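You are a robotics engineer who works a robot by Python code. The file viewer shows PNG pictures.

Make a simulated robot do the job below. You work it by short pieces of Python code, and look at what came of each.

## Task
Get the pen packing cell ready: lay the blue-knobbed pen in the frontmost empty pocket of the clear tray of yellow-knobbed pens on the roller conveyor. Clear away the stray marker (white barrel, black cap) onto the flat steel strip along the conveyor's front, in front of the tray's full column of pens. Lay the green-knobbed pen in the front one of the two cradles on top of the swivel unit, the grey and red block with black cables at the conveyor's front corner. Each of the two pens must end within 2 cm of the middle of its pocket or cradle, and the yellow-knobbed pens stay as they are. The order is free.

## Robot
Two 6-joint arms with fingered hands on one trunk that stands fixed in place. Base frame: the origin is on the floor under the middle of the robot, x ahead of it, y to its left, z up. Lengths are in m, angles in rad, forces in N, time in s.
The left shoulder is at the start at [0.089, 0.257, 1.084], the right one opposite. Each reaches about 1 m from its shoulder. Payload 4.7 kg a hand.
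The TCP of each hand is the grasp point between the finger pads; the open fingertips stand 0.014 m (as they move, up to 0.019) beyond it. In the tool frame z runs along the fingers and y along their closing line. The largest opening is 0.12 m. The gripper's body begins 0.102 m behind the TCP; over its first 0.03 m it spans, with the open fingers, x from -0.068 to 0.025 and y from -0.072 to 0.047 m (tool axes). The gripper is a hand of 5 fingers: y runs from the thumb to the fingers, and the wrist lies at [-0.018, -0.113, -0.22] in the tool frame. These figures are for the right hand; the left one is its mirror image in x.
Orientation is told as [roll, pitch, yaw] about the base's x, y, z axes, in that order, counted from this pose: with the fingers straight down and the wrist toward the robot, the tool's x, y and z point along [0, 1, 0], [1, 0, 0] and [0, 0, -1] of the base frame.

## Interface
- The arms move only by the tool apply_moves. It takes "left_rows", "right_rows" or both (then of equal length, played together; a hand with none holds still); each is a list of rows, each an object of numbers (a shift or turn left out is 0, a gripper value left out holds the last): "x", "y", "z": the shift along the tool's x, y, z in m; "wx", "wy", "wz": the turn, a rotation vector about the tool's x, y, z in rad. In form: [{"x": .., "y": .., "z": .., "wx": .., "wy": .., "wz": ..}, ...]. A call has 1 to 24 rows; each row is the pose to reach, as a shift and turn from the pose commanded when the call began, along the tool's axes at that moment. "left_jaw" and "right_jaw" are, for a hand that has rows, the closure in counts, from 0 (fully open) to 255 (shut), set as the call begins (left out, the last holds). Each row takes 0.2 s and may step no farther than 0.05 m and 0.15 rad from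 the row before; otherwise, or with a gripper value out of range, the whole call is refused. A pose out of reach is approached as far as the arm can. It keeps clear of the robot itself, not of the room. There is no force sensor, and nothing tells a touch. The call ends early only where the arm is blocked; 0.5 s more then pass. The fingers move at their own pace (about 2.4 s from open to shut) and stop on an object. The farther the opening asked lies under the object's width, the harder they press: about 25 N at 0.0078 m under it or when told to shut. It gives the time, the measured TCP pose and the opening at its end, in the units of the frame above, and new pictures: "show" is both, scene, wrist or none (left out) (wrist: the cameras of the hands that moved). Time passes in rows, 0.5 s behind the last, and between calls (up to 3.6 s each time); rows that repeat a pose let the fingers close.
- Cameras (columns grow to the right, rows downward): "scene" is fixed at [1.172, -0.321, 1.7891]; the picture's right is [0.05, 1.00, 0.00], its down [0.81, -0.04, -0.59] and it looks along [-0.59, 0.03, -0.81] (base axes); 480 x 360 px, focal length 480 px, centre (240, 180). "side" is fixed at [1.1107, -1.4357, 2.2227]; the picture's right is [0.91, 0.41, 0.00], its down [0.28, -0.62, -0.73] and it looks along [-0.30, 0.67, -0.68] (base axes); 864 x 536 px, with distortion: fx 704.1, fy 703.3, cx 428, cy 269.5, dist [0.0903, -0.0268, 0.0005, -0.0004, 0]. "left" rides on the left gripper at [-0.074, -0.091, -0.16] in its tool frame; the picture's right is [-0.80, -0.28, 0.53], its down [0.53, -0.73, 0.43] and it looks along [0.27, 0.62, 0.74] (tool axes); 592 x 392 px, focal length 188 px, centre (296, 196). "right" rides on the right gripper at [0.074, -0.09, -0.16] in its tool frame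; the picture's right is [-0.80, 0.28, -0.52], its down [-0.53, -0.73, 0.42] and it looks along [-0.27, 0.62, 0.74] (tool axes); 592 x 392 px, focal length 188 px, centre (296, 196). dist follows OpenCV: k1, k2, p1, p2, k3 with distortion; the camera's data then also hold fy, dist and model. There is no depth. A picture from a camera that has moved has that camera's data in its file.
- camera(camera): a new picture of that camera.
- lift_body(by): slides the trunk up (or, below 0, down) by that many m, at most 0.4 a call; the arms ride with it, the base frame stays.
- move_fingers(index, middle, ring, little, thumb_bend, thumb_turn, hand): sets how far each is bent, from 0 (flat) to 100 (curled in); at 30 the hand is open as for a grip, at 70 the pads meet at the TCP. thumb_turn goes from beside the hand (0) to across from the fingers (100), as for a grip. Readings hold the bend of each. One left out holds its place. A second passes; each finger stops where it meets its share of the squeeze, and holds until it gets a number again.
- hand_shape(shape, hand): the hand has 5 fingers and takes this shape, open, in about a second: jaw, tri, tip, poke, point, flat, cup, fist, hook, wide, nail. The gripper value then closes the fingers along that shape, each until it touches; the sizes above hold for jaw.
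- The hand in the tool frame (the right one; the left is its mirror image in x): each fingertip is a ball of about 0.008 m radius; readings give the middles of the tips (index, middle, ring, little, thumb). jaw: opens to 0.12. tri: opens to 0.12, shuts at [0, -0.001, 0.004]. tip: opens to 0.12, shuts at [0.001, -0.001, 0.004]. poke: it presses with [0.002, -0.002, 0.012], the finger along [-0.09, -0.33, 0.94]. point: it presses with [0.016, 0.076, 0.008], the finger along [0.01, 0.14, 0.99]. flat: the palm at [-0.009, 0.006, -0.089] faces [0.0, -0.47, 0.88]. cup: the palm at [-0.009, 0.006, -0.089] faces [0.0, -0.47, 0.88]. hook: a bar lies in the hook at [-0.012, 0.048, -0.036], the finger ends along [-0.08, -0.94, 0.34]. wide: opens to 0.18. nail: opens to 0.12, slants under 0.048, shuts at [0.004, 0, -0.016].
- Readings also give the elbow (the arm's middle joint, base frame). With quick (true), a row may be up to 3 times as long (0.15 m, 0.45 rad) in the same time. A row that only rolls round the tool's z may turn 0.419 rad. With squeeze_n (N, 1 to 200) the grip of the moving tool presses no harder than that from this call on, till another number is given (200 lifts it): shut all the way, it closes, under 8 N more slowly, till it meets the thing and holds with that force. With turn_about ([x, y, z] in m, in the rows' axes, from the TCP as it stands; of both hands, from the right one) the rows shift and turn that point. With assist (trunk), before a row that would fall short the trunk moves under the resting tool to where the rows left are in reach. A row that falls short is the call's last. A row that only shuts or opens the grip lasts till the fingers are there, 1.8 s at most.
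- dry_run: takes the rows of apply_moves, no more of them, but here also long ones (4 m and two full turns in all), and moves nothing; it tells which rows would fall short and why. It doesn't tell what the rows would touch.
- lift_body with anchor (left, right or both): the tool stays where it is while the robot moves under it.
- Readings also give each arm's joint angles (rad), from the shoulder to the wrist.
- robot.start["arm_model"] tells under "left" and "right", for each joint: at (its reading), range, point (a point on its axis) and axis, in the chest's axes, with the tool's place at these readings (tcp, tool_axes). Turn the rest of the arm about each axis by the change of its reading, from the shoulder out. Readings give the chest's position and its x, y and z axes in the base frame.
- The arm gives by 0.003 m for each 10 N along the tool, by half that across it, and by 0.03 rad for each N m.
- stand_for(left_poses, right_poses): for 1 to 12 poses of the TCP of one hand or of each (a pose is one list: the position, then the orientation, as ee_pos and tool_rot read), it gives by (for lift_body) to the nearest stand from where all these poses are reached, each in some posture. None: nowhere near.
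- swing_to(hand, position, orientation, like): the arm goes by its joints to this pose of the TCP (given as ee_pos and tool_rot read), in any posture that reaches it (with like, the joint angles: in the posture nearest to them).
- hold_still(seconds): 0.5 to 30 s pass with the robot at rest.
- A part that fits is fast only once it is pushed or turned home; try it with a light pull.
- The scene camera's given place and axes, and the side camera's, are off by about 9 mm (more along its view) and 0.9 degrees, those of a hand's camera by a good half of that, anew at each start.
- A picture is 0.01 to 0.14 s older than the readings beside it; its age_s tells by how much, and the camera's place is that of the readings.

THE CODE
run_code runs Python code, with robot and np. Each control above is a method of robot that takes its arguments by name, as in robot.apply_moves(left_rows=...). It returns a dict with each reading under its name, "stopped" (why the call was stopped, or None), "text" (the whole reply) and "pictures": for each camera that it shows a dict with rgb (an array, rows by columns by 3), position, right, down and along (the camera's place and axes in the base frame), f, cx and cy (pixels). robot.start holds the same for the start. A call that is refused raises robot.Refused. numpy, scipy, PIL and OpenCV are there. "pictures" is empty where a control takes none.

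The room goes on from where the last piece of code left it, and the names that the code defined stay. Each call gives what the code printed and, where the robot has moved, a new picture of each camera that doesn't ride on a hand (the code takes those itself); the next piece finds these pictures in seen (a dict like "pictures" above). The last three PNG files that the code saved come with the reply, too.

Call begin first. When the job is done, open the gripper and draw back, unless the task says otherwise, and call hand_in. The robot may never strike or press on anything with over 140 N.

Request:
begin()

```text
The code runs in /workdir/runs/start0.
time_s: 0.0
left_ee_pos: [0.708, -0.0425, 1.3282]
left_tool_rot: [0.001, 0.002, -0.001]
left_gripper_width: 0.12
left_shape: jaw
left_bend: [30.0, 30.0, 30.0, 30.0, 30.0, 97.0]
left_fingertips: [[-0.0071, 0.0684, 0.0039], [0.0126, 0.0681, 0.0052], [0.0335, 0.0689, 0.0006], [0.0515, 0.0675, -0.0223], [0.0004, -0.069, 0.0029]]
left_joint angles: [2.119, 0.119, 0.0, 0.599, 0.234, -1.995, 0.466]
left_elbow: [0.4298, 0.1118, 1.2953]
right_ee_pos: [0.2965, -0.4212, 1.2307]
right_tool_rot: [0.001, 0.0, 0.001]
right_gripper_width: 0.1198
right_shape: jaw
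right_bend: [30.0, 30.0, 30.0, 30.0, 30.0, 97.0]
right_fingertips: [[0.0074, 0.0685, 0.0046], [-0.0134, 0.0679, 0.0043], [-0.0328, 0.0693, -0.0003], [-0.0512, 0.0665, -0.0224], [0.0001, -0.0687, 0.0029]]
right_joint angles: [1.134, 2.073, 0.0, 2.119, 2.189, -1.731, 0.792]
right_elbow: [0.0258, -0.6407, 1.2532]
trunk travel left (down, up): [-0.528, 0.412]
chest position: [0.0035, -0.0015, 1.0508]
chest axes: [[1.0, 0.0002, -0.0031], [-0.0002, 1.0, 0.0024], [0.0031, -0.0024, 1.0]]
at 0 s; pictures: scene, side
```

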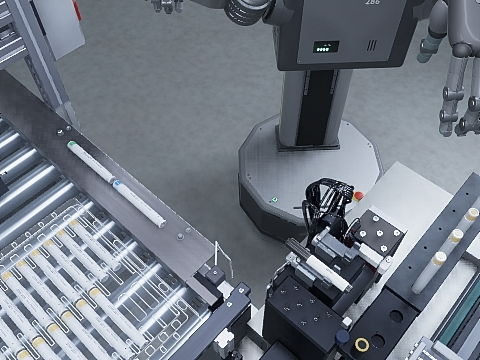

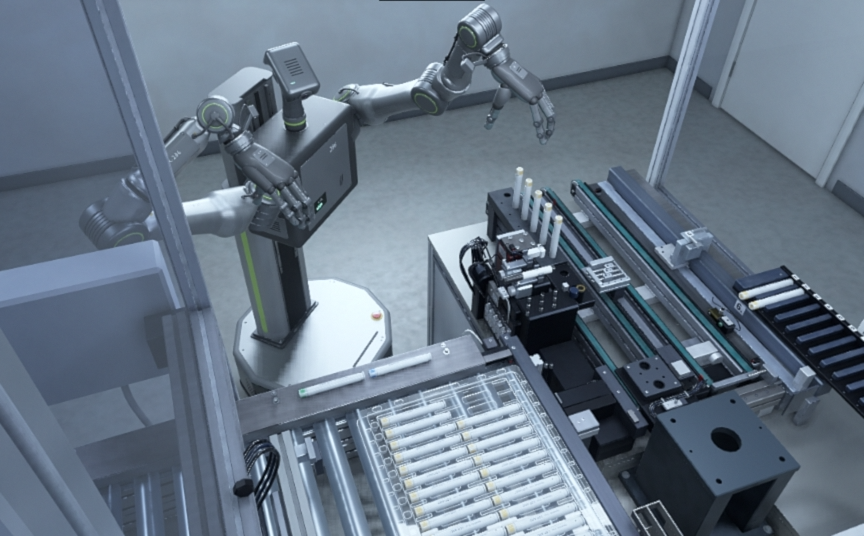

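```python
from PIL import Image
import cv2
print(robot.start.keys())
for k,v in robot.start.items():
    if k not in('pictures','text'): print(k,v)
P=robot.start['pictures']
for k,p in P.items(): print(k,{a:b for a,b in p.items() if a!='rgb'})
def save(img,name,box=None,s=2):
    im=Image.fromarray(np.asarray(img).astype(np.uint8))
    if box: im=im.crop(box)
    im=im.resize((int(im.width*s),int(im.height*s)),Image.BICUBIC); im.save(name)
save(P['scene']['rgb'],'a.png',s=3)
save(P['side']['rgb'],'b.png',(260,150,660,536),3)
```

```text
dict_keys(['stopped', 'text', 'time_s', 'left_ee_pos', 'left_tool_rot', 'left_gripper_width', 'left_shape', 'left_bend', 'left_fingertips', 'left_joint angles', 'left_elbow', 'right_ee_pos', 'right_tool_rot', 'right_gripper_width', 'right_shape', 'right_bend', 'right_fingertips', 'right_joint angles', 'right_elbow', 'trunk travel left (down, up)', 'chest position', 'chest axes', 'pictures', 'arm_model'])
stopped None
time_s 0.0
left_ee_pos [0.708, -0.0425, 1.3282]
left_tool_rot [0.001, 0.002, -0.001]
left_gripper_width 0.12
left_shape jaw
left_bend [30.0, 30.0, 30.0, 30.0, 30.0, 97.0]
left_fingertips [[-0.0071, 0.0684, 0.0039], [0.0126, 0.0681, 0.0052], [0.0335, 0.0689, 0.0006], [0.0515, 0.0675, -0.0223], [0.0004, -0.069, 0.0029]]
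left_joint angles [2.119, 0.119, 0.0, 0.599, 0.234, -1.995, 0.466]
left_elbow [0.4298, 0.1118, 1.2953]
right_ee_pos [0.2965, -0.4212, 1.2307]
right_tool_rot [0.001, 0.0, 0.001]
right_gripper_width 0.1198
right_shape jaw
right_bend [30.0, 30.0, 30.0, 30.0, 30.0, 97.0]
right_fingertips [[0.0074, 0.0685, 0.0046], [-0.0134, 0.0679, 0.0043], [-0.0328, 0.0693, -0.0003], [-0.0512, 0.0665, -0.0224], [0.0001, -0.0687, 0.0029]]
right_joint angles [1.134, 2.073, 0.0, 2.119, 2.189, -1.731, 0.792]
right_elbow [0.0258, -0.6407, 1.2532]
trunk travel left (down, up) [-0.528, 0.412]
chest position [0.0035, -0.0015, 1.0508]
chest axes [[1.0, 0.0002, -0.0031], [-0.0002, 1.0, 0.0024], [0.0031, -0.0024, 1.0]]
arm_model {'left': {'at': [2.11953, 0.11921, 0.0, 0.59795, 0.23387, -1.99561, 0.46688], 'range': [[-1.15192, 2.96706], [-0.40143, 2.56563], [0.0, 0.0], [0.03491, 2.51327], [-2.86234, 2.86234], [-2.00713, 2.00713], [-3.00197, 3.00197]], 'point': [[0.0667, 0.1938, 0.0001], [0.0857, 0.2594, 0.0324], [0.193, 0.2181, 0.0888], [0.4264, 0.1137, 0.2469], [0.4972, 0.072, 0.3189], [0.5853, -0.0183, 0.5012], [0.6187, -0.0184, 0.4574]], 'axis': [[0.0009, -0.9561, -0.2932], [-0.5242, -0.2501, 0.814], [0.0, 0.0, 0.0], [-0.1523, -0.913, -0.3786], [-0.3975, 0.4073, -0.8223], [-0.3578, -0.894, -0.2698], [-0.606, 0.0025, 0.7954]], 'slides': [False, False, False, False, False, False, False], 'tcp': [0.6999, -0.0368, 0.2816], 'tool_axes': [[-0.0002, 1.0, -0.0033], [1.0, 0.0002, 0.0053], [0.0053, -0.0033, -1.0]]}, 'right': {'at': [1.13394, 2.07293, 0.0, 2.11918, 2.18847, -1.73206, 0.79186], 'range': [[-1.15192, 2.96706], [-0.40143, 2.56563], [0.0, 0.0], [0.03491, 2.51327], [-2.86234, 2.86234], [-2.00713, 2.00713], [-3.00197, 3.00197]], 'point': [[0.0667, -0.1887, 0.001], [0.0869, -0.2604, 0.0136], [0.0635,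 -0.377, 0.0612], [0.0224, -0.6402, 0.2005], [0.0718, -0.5872, 0.2823], [0.1725, -0.431, 0.4032], [0.2058, -0.4312, 0.3595]], 'axis': [[-0.0009, -0.9546, 0.2979], [-0.4204, -0.2699, -0.8663], [0.0, 0.0, 0.0], [-0.8887, 0.315, 0.3331], [0.4541, 0.7046, 0.5452], [0.566, -0.7008, 0.4342], [0.6062, -0.0032, -0.7953]], 'slides': [False, False, False, False, False, False, False], 'tcp': [0.2871, -0.414, 0.1835], 'tool_axes': [[-0.0001, 1.0, -0.004], [1.0, 0.0001, 0.0055], [0.0055, -0.004, -1.0]]}}
scene {'position': array([ 1.172 , -0.321 ,  1.7891]), 'right': array([0.0462, 0.9989, 0.    ]), 'down': array([ 0.8083, -0.0374, -0.5876]), 'along': array([-0.587 ,  0.0272, -0.8091]), 'f': 480.4, 'cx': 240.0, 'cy': 180.0, 'age_s': 0.12}
right {'position': array([ 0.204 , -0.347 ,  1.3895]), 'right': array([ 0.2792, -0.8031,  0.5264]), 'down': array([-0.7323, -0.5326, -0.4243]), 'along': array([ 0.6211, -0.267 , -0.7369]), 'f': 187.6, 'cx': 296.0, 'cy': 196.0, 'age_s': 0.096}
left {'position': array([ 0.6179, -0.1164,  1.4887]), 'right': array([-0.2815, -0.8028, -0.5257]), 'down': array([-0.733 ,  0.5334, -0.4221]), 'along': array([ 0.6192,  0.2665, -0.7386]), 'f': 187.6, 'cx': 296.0, 'cy': 196.0, 'age_s': 0.12}
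side {'position': array([ 1.1107, -1.4357,  2.2227]), 'right': array([0.9099, 0.4149, 0.    ]), 'down': array([ 0.2828, -0.6202, -0.7317]), 'along': array([-0.3036,  0.6657, -0.6817]), 'f': 704.1, 'cx': 428.0, 'cy': 269.5, 'fy': 703.3, 'dist': array([ 0.0903, -0.0268,  0.0005, -0.0004,  0.    ]), 'model': 'radial', 'age_s': 0.102}
at 0 s; pictures: a.png, b.png
```

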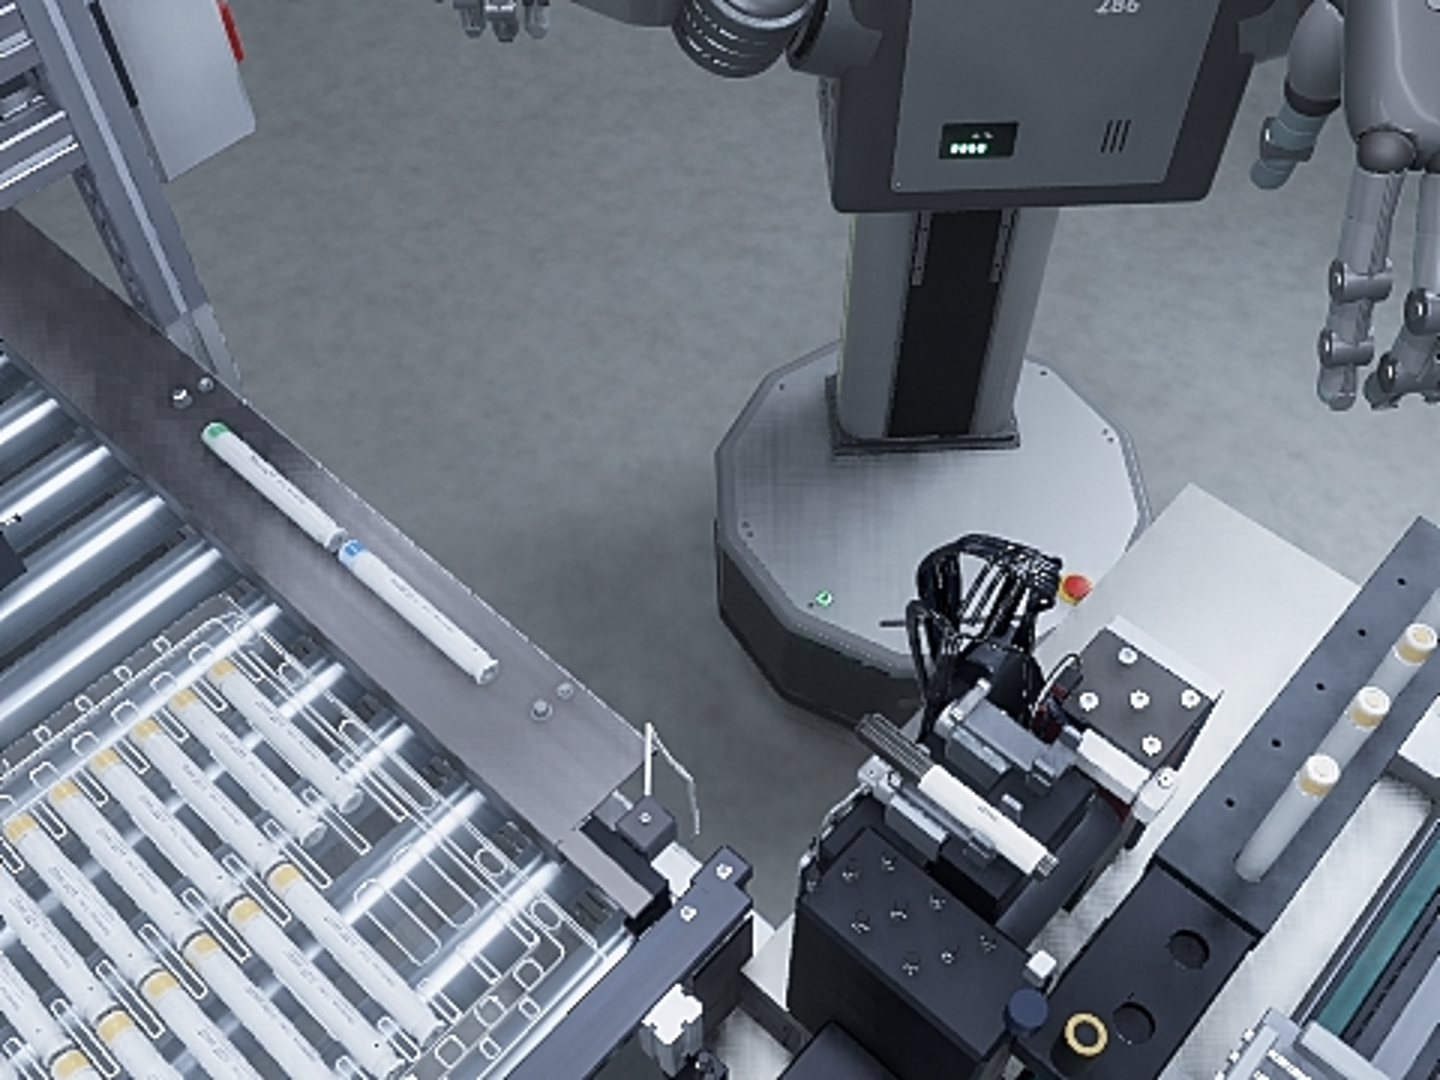

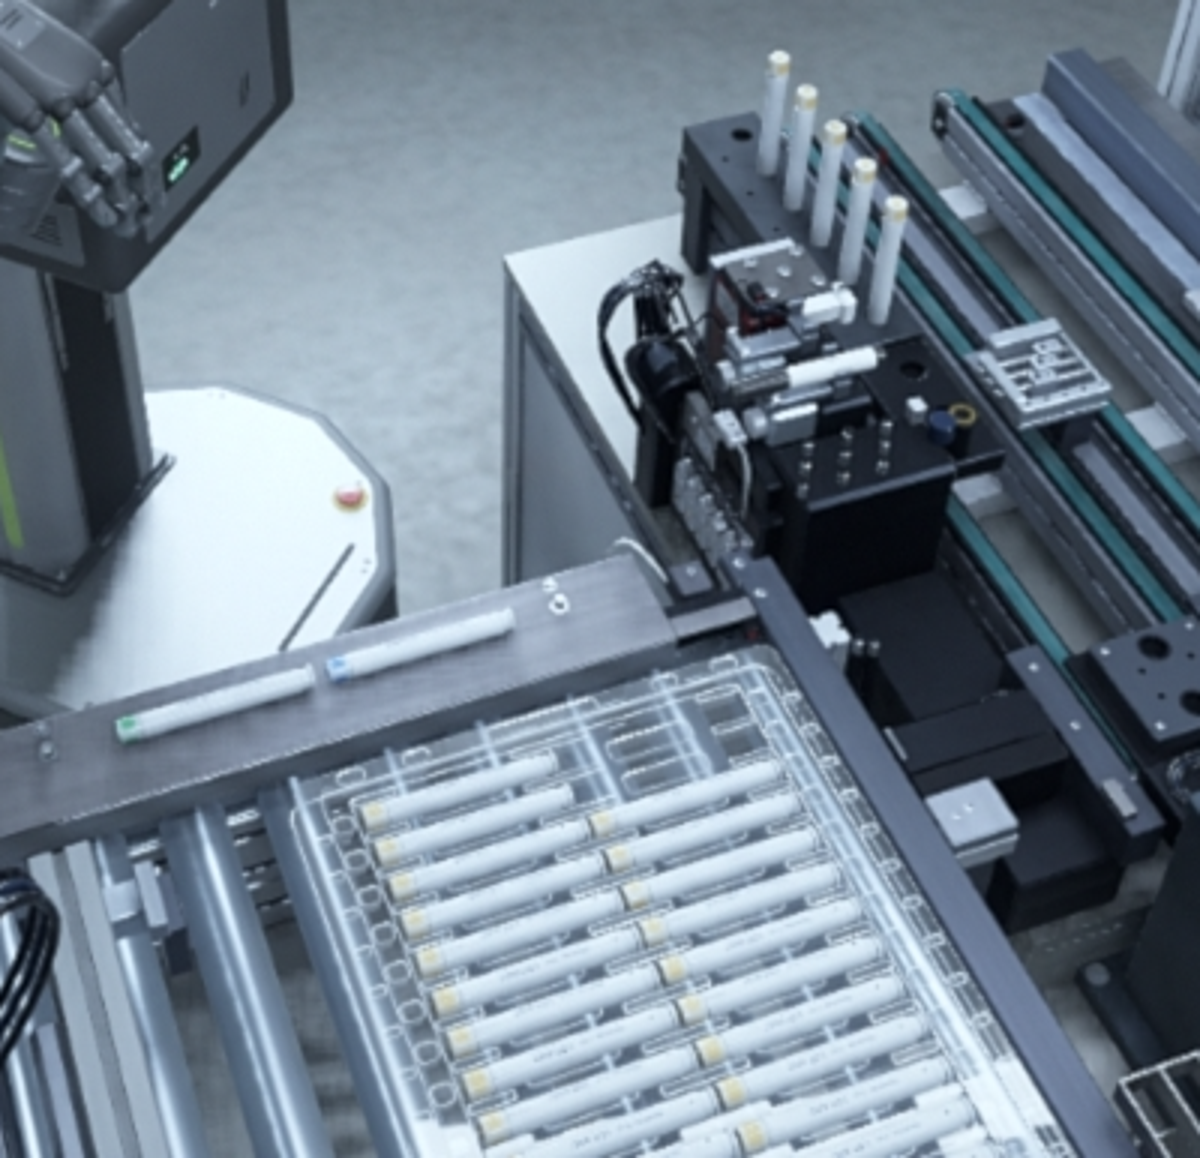

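```python
def ray(p,u,v):
    f=p['f']; fy=p.get('fy',f)
    x=(u-p['cx'])/f; y=(v-p['cy'])/fy
    if 'dist' in p:
        K=np.array([[f,0,p['cx']],[0,fy,p['cy']],[0,0,1]])
        x,y=cv2.undistortPoints(np.array([[[u,v]]],float),K,np.array(p['dist'])).ravel()
    d=np.array(p['along'])+x*np.array(p['right'])+y*np.array(p['down'])
    return np.array(p['position']),d/np.linalg.norm(d)
def tri(obs):
    A=np.zeros((3,3));b=np.zeros(3);R=[ray(*o) for o in obs]
    for o,d in R:
        M=np.eye(3)-np.outer(d,d);A+=M;b+=M@o
    X=np.linalg.solve(A,b)
    return X,[float(np.round(np.linalg.norm(np.cross(X-o,d)),4)) for o,d in R]
def proj(p,X):
    d=np.array(X)-p['position']; z=d@p['along']; x=d@p['right']/z; y=d@p['down']/z
    if 'dist' in p:
        k=p['dist'];r2=x*x+y*y;s=1+k[0]*r2+k[1]*r2*r2
        x,y=x*s+2*k[2]*x*y+k[3]*(r2+2*x*x), y*s+k[2]*(r2+2*y*y)+2*k[3]*x*y
    return np.array([p['cx']+p['f']*x,p['cy']+p.get('fy',p['f'])*y])
def onz(p,u,v,z):
    o,d=ray(p,u,v); return o+d*(z-o[2])/d[2]
np.set_printoptions(precision=4,suppress=True)
S0=P['scene'];D0=P['side']
def sd(x,y): return (D0,260+x/3,150+y/3)
def sc(x,y): return (S0,x/3,y/3)
for n,a,b in [('green knob',(212,432),(125,728)),('green end',(340,541),(312,680)),('blue knob',(347,548),(335,670)),('blue end',(490,674),(512,620)),('marker cap',(866,727),(725,392)),('marker end',(1052,866),(880,355)),('marker mid',(930,778),(790,377)),('tray1 knob',(220,668),(370,815)),('tray1 end',(352,803),(555,762)),('col2 knob',(283,877),(600,822)),('col2 end',(432,1033),(782,770)),('bolt',(541,709),(559,603)),('ring',(1085,1033),(962,412))]:
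    print(n,*tri([sc(*a),sd(*b)]))
save(P['left']['rgb'],'a.png',s=2);save(P['right']['rgb'],'b.png',s=2)
save(P['scene']['rgb'],'c.png',(260,160,420,340),7)
```

```text
green knob [ 0.4517 -0.6734  0.9523] [0.0045, 0.0045]
green end [ 0.5506 -0.5692  0.9405] [0.0051, 0.0051]
blue knob [ 0.5659 -0.5604  0.9514] [0.0058, 0.0058]
blue end [ 0.6674 -0.4546  0.9426] [0.0037, 0.0037]
marker cap [ 0.7532 -0.2126  1.0107] [0.0009, 0.0009]
marker end [ 0.8532 -0.1179  1.0144] [0.0046, 0.0046]
marker mid [ 0.796  -0.1805  1.0193] [0.0033, 0.0033]
tray1 knob [ 0.64   -0.6474  0.9186] [0.0043, 0.0043]
tray1 end [ 0.7444 -0.5455  0.9138] [0.0032, 0.0032]
col2 knob [ 0.7963 -0.5832  0.9176] [0.0034, 0.0034]
col2 end [ 0.9003 -0.4818  0.915 ] [0.0048, 0.0048]
bolt [ 0.6929 -0.4198  0.9377] [0.0033, 0.0033]
ring [ 0.9289 -0.1024  0.9614] [0.0017, 0.0017]
at 0 s; pictures: a.png, b.png, c.png
```

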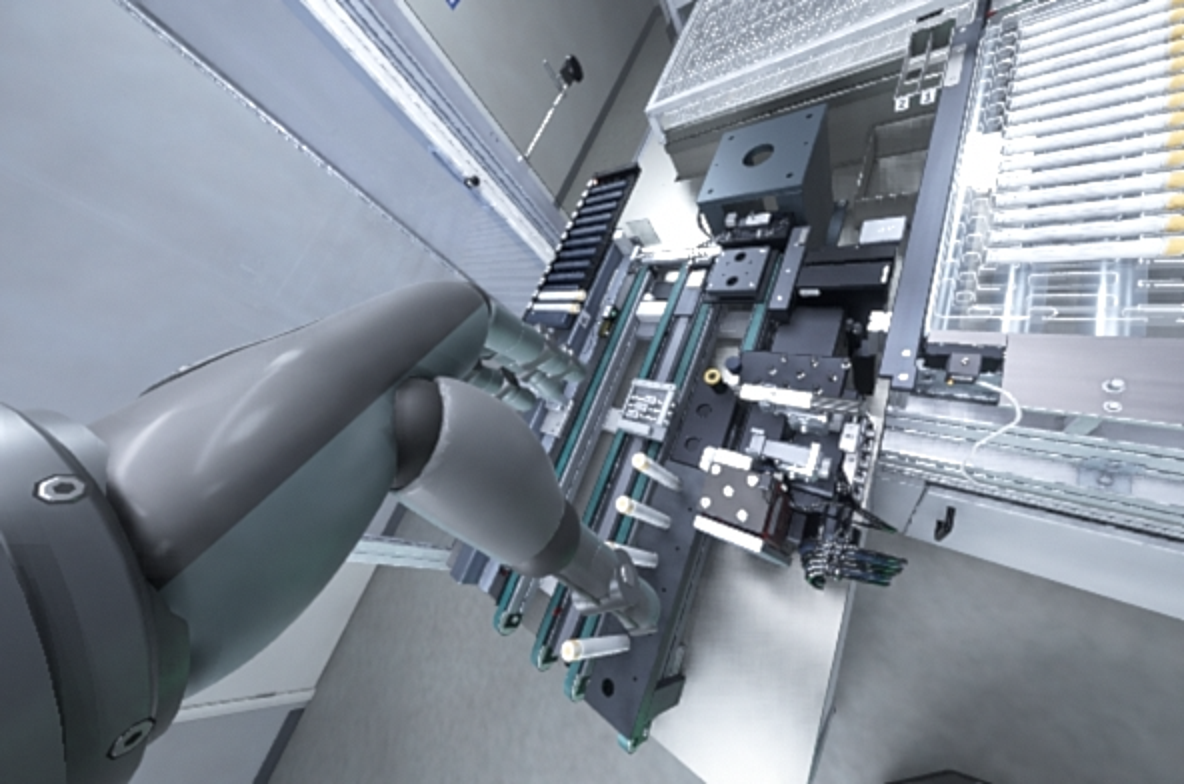

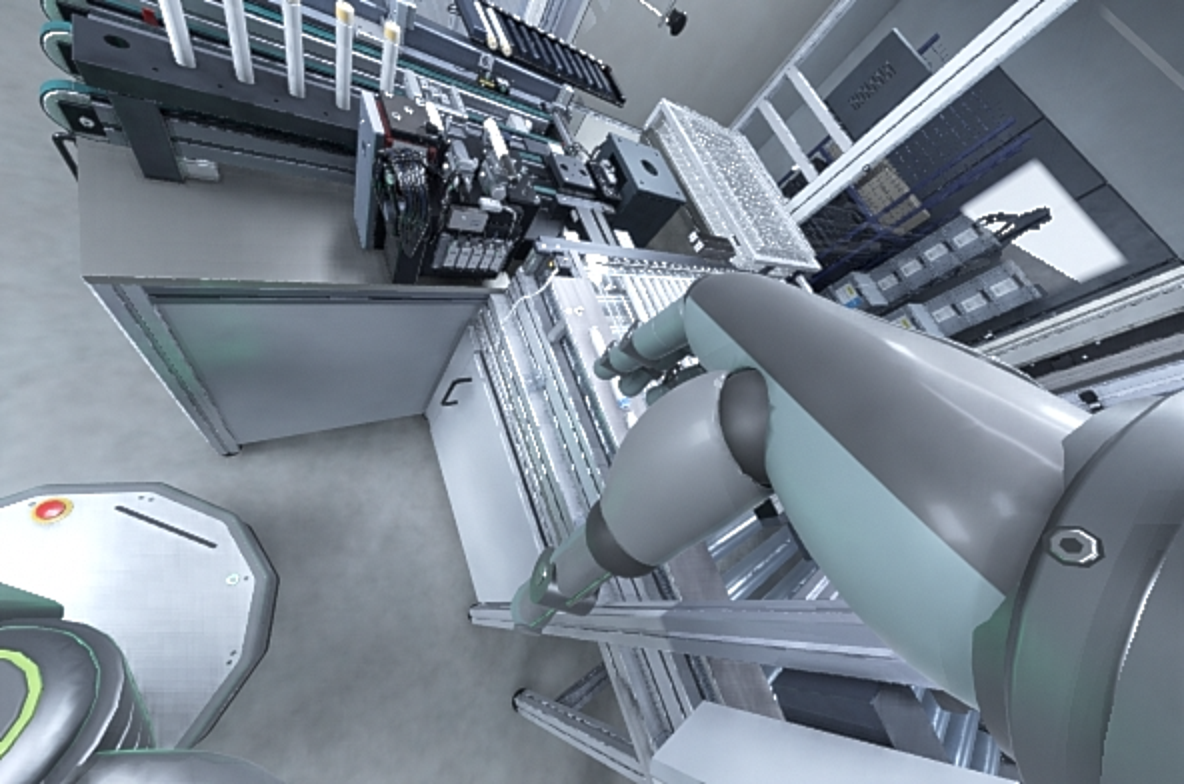

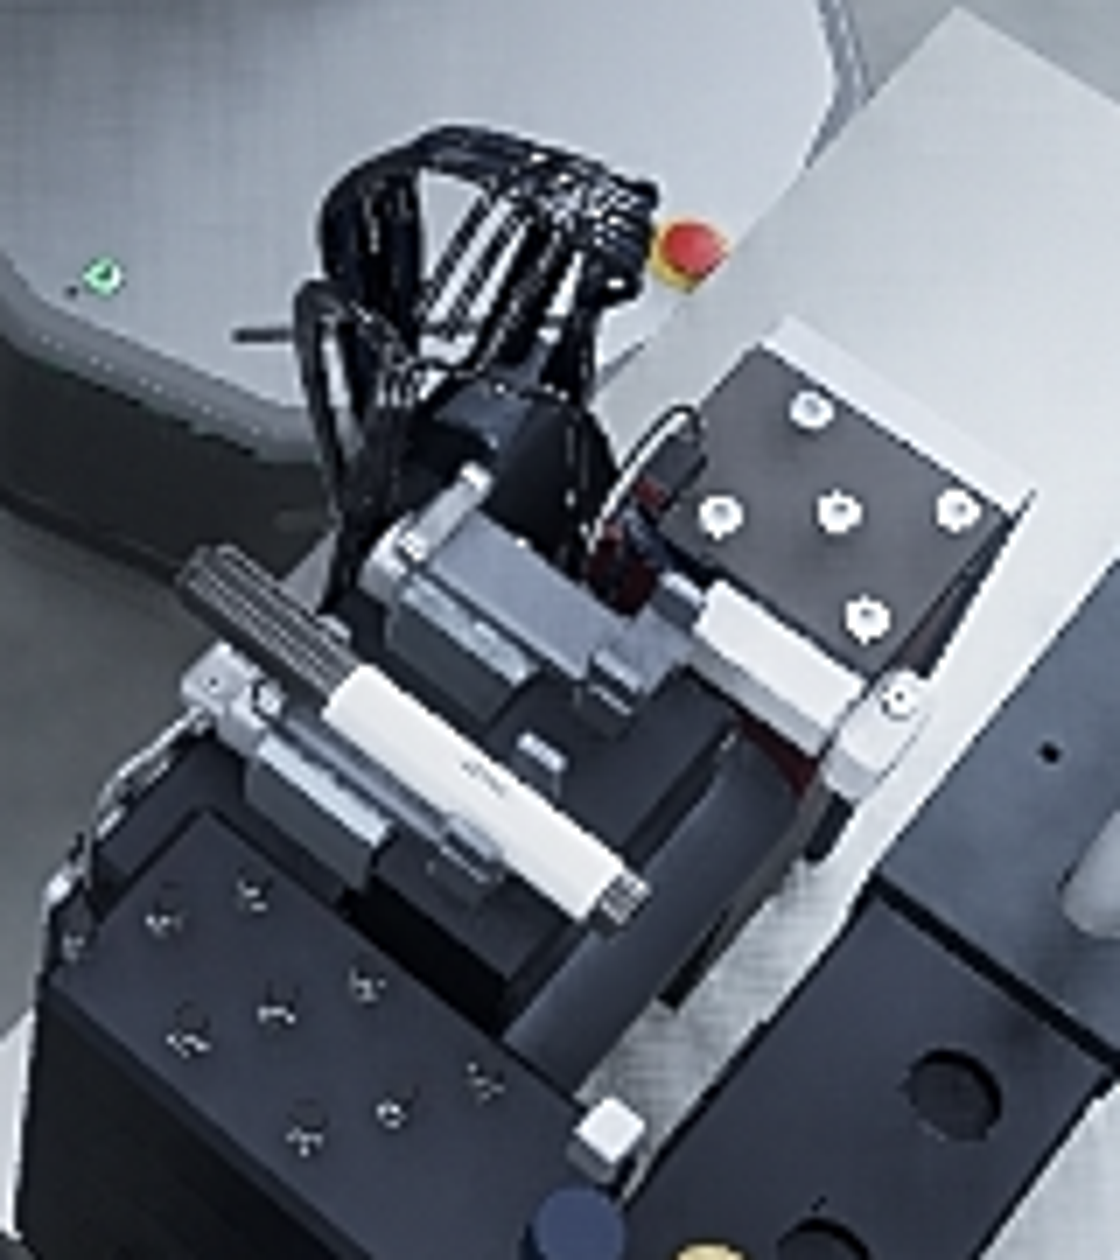

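```python
from scipy.spatial.transform import Rotation as Rot
A=np.array([1,1,0])/2**.5; B=np.array([1,-1,0])/2**.5; Z=np.array([0,0,1.])
def cell(X): X=np.array(X); return np.array([X@A,X@B,X[2]])
def base(a,b,z): return a*A+b*B+z*Z
R0=np.array([[0,1,0],[1,0,0],[0,0,-1.]])
def rpy2R(r): return Rot.from_euler('xyz',r).as_matrix()@R0
def R2rpy(R): return Rot.from_matrix(R@R0.T).as_euler('xyz')
L0=P['left'];Rr0=P['right']
def lf(x,y): return (L0,x/2,y/2)
def rt(x,y): return (Rr0,x/2,y/2)
def s7(x,y): return (S0,260+x/7,160+y/7)
for n,o in [('stand pen near',[sc(1320,772),sd(897,205),lf(640,461),rt(391,27)]),('stand pen 2',[sc(1370,703),sd(865,166),lf(622,504),rt(344,8)]),
 ('ring',[sc(1085,1033),sd(962,412),lf(712,377)]),('bolt',[sc(541,709),sd(559,603),lf(1114,386),rt(579,310)]),
 ('plate centre',[sc(1139,698),lf(727,491)]),('cable top',[sc(990,540),sd(655,268)]),('col2 knob',[sc(283,877),sd(600,822),lf(1180,246)]),
 ('marker mid',[sc(930,778),sd(790,377),lf(811,400)]),('marker end',[sc(1052,866),sd(880,355),lf(740,392)])]:
    X,e=tri(o);print(n,X,cell(X),e)
# post
for z in (0.94,1.0): print(cell(onz(S0,200/3,345/3,z)),onz(S0,200/3,345/3,z))
print(tri([(S0,68,112),(D0,228,395)]))
save(D0['rgb'],'a.png',(0,0,432,536),2.5)
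save(D0['rgb'],'b.png',(455,215,595,335),9)
save(L0['rgb'],'c.png',(330,160,470,300),8)
```

```text
stand pen near [0.8275 0.0133 1.0717] [0.5945 0.5757 1.0717] [0.0114, 0.0047, 0.0064, 0.002]
stand pen 2 [0.7874 0.0537 1.0723] [0.5947 0.5188 1.0723] [0.0114, 0.0054, 0.0058, 0.004]
ring [ 0.9342 -0.1172  0.9815] [0.5777 0.7434 0.9815] [0.0097, 0.0051, 0.0061]
bolt [ 0.7026 -0.4261  0.9565] [0.1955 0.7981 0.9565] [0.0095, 0.0084, 0.0031, 0.0038]
plate centre [ 0.7582 -0.0602  1.0455] [0.4936 0.5787 1.0455] [0.006, 0.006]
cable top [ 0.6524 -0.1285  1.0511] [0.3704 0.5522 1.0511] [0.0068, 0.0068]
col2 knob [ 0.8004 -0.5874  0.9304] [0.1506 0.9814 0.9304] [0.0086, 0.005, 0.006]
marker mid [ 0.8034 -0.1926  1.0367] [0.432  0.7043 1.0367] [0.0098, 0.0059, 0.0059]
marker end [ 0.8602 -0.1336  1.0345] [0.5138 0.7027 1.0345] [0.0117, 0.0063, 0.007]
[-0.2551  0.739   0.94  ] [ 0.3422 -0.7029  0.94  ]
[-0.1945  0.7614  1.    ] [ 0.4008 -0.6759  1.    ]
(array([ 0.2836, -0.7204,  0.8974]), [0.0049, 0.0049])
at 0 s; pictures: a.png, b.png, c.png
```

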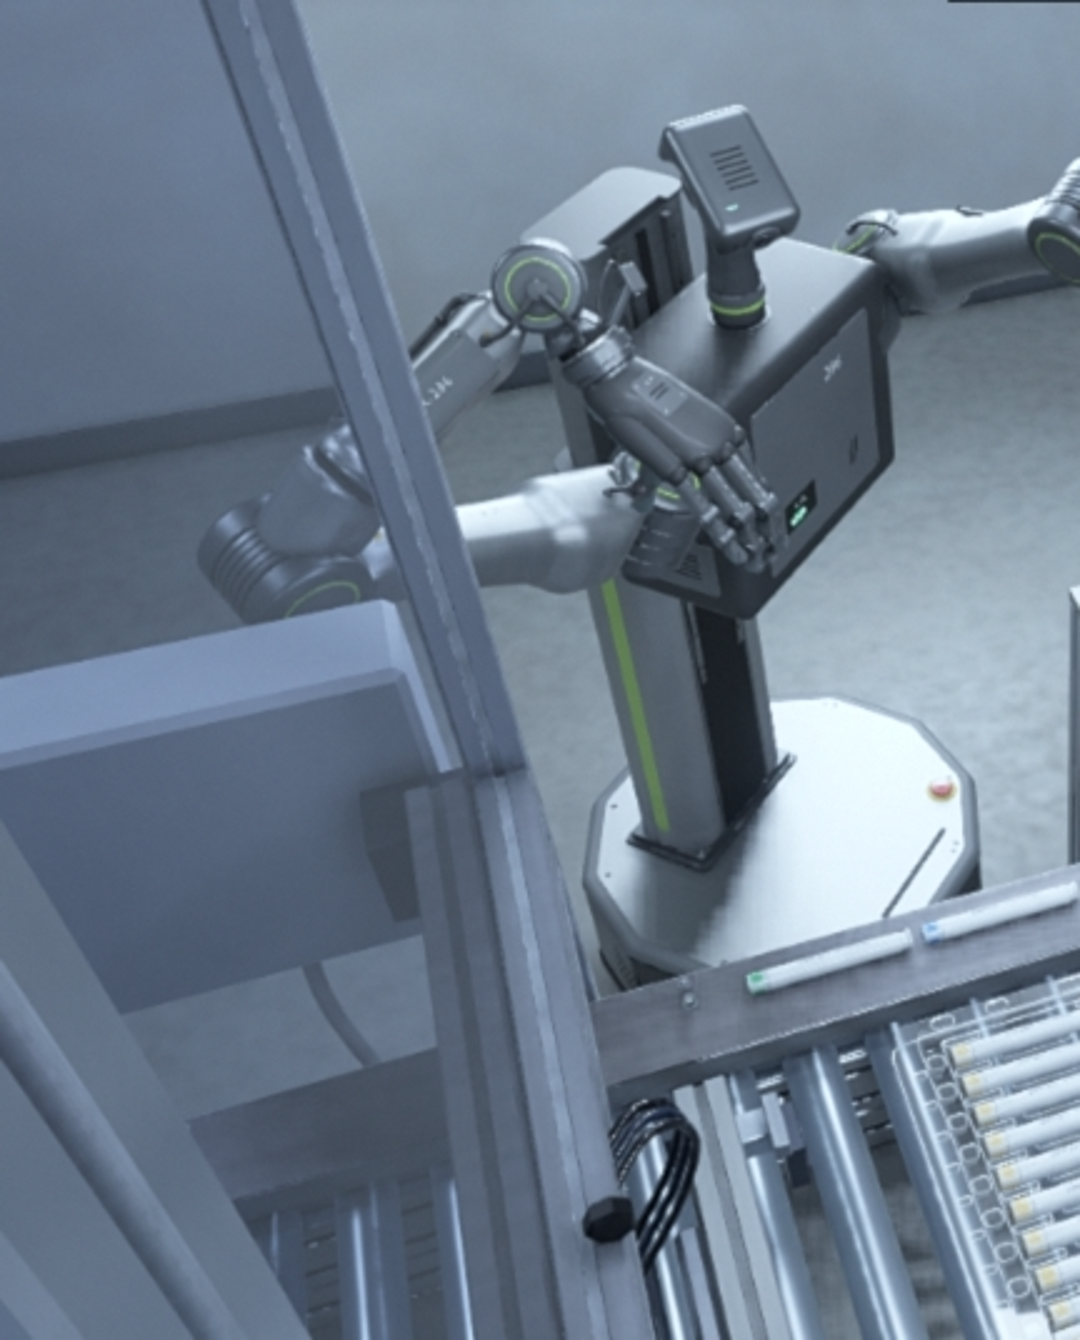

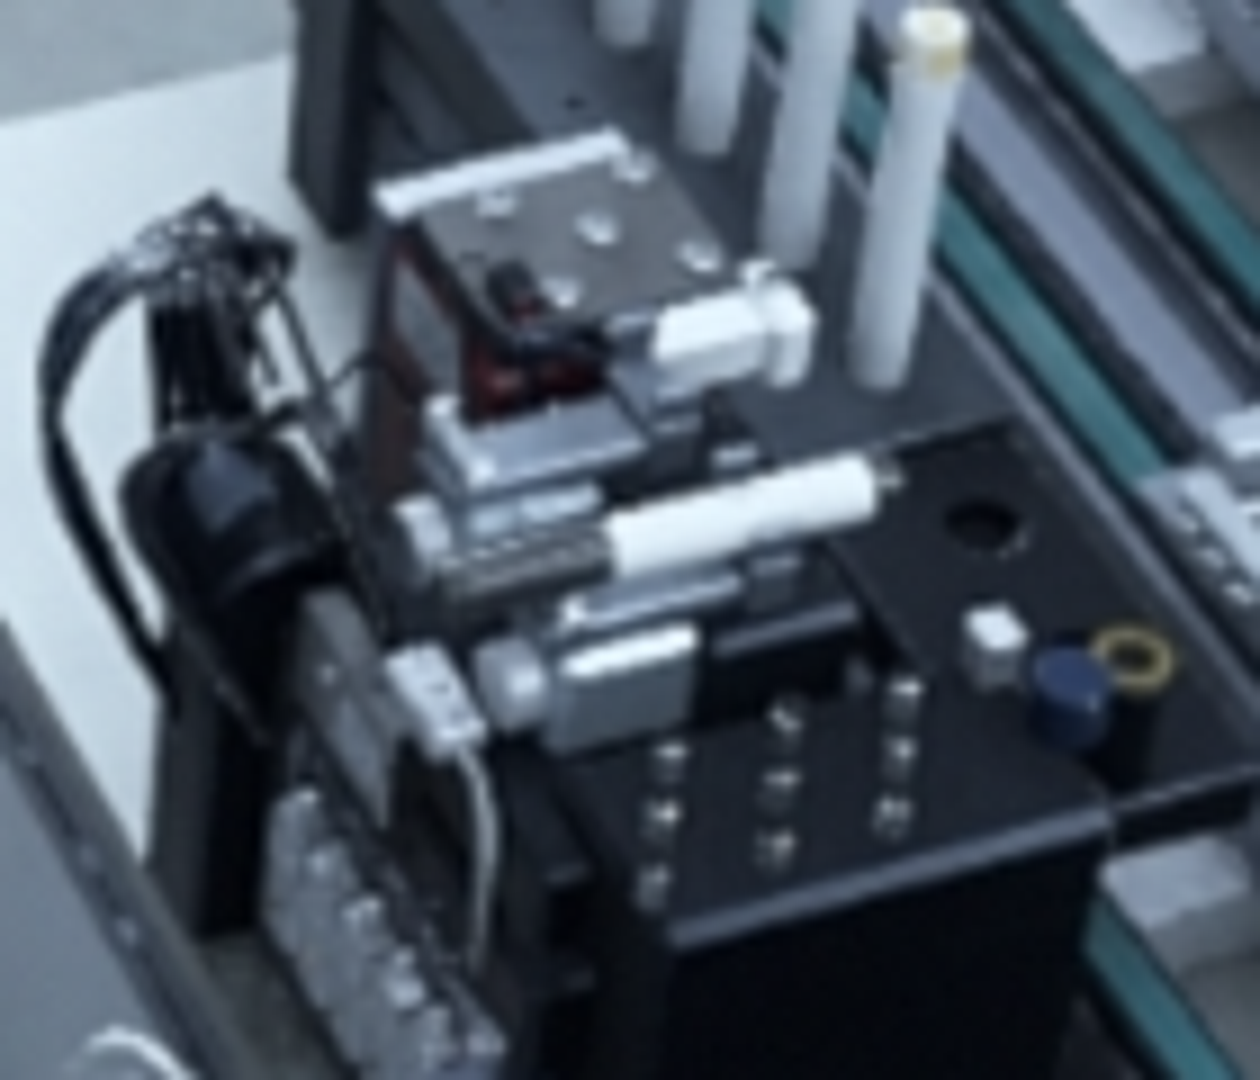

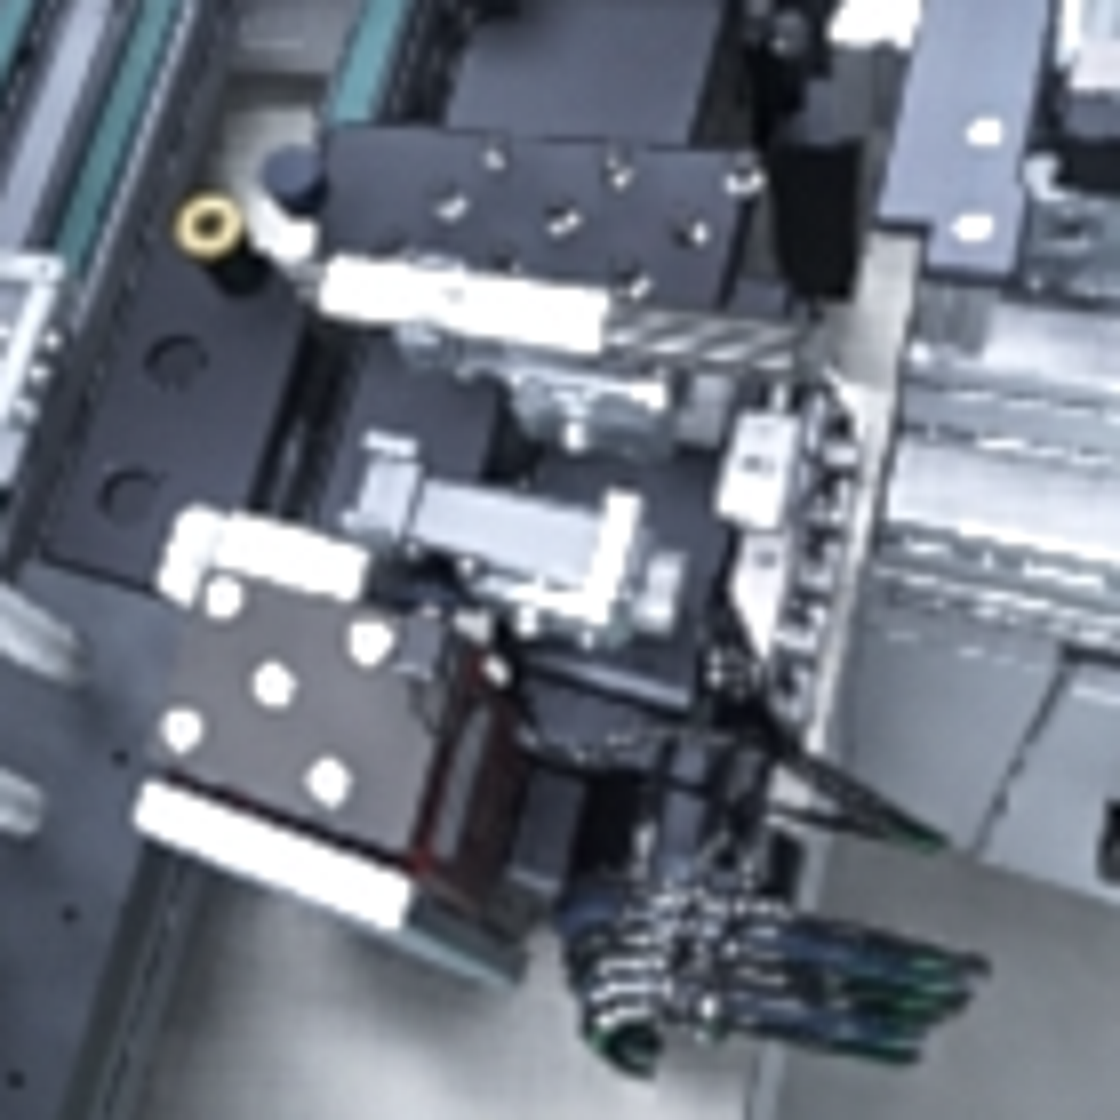

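```python
st=dict(robot.start)
def upd(r):
    for k,v in r.items():
        if k not in('pictures',): st[k]=v
    if r.get('stopped'): print('STOPPED',r['stopped'])
    return r
def pose(h): return np.array(st[h+'_ee_pos']),rpy2R(st[h+'_tool_rot'])
def mkrows(h,wps,step=0.03,astep=0.1):
    p0,Ra=pose(h); rows=[]; pp,Rp=p0,Ra
    for p,R in wps:
        if R is None: R=Rp
        p=np.array(p,float)
        rv=Rot.from_matrix(Rp.T@R).as_rotvec()
        n=max(1,int(np.ceil(max(np.linalg.norm(p-pp)/step,np.linalg.norm(rv)/astep)-1e-6)))
        for i in range(1,n+1):
            q=pp+(p-pp)*i/n; Q=Rp@Rot.from_rotvec(rv*i/n).as_matrix()
            d=Ra.T@(q-p0); w=Rot.from_matrix(Ra.T@Q).as_rotvec()
            rows.append(dict(zip(['x','y','z','wx','wy','wz'],map(float,[*d,*w]))))
        pp,Rp=p,R
    return rows
def rep(h):
    p,R=pose(h); print(h,'cell',cell(p),'rpy',np.round(np.degrees(st[h+'_tool_rot']),1),'w',st[h+'_gripper_width'],'elbow',cell(st[h+'_elbow']),'q',st[h+'_joint angles'],'t',st['time_s'])
def go(h,p,R=None,step=0.03,astep=0.1,hold=0,quiet=False,**kw):
    for it in range(6):
        rows=mkrows(h,[(p,R)],step,astep)
        last=len(rows)+hold<=24
        if last: rows+= [rows[-1]]*hold
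        r=upd(robot.apply_moves(**{h+'_rows':rows[:24]},**kw))
        if last or r.get('stopped'): break
    if not quiet: rep(h)
    return r
def dry(h,wps):
    rows=mkrows(h,wps,1,3)
    r=robot.dry_run(**{h+'_rows':rows}); print(r['text'])
def ori(yaw,pitch=0,roll=0):
    # yaw about z; pitch/roll in the yawed frame (deg)
    return rpy2R(np.radians([roll,pitch,yaw]))
V={}
def snap(cam,name):
    r=robot.camera(camera=cam); p=dict(r['pictures'][cam])
    if cam in('left','right'): p['tcp']=pose(cam)
    p['cam']=cam; V[name]=p; return p
for k,n in(('left','L0'),('right','R0'),('scene','S0'),('side','D0')):
    V[n]=dict(P[k]);V[n]['cam']=k
    if k in('left','right'): V[n]['tcp']=pose(k)
go('left',[0.72,-0.06,1.17],ori(0))
p=snap('left','L1'); save(p['rgb'],'a.png',s=2.5)
```

```text
left cell [0.4705 0.5356 1.3104] rpy [0.1 0.1 0.1] w 0.12 elbow [0.3907 0.2347 1.2787] q [2.07, 0.103, 0.0, 0.675, 0.223, -2.023, 0.482] t 1.1
at 1 s; pictures: scene, side, a.png
```

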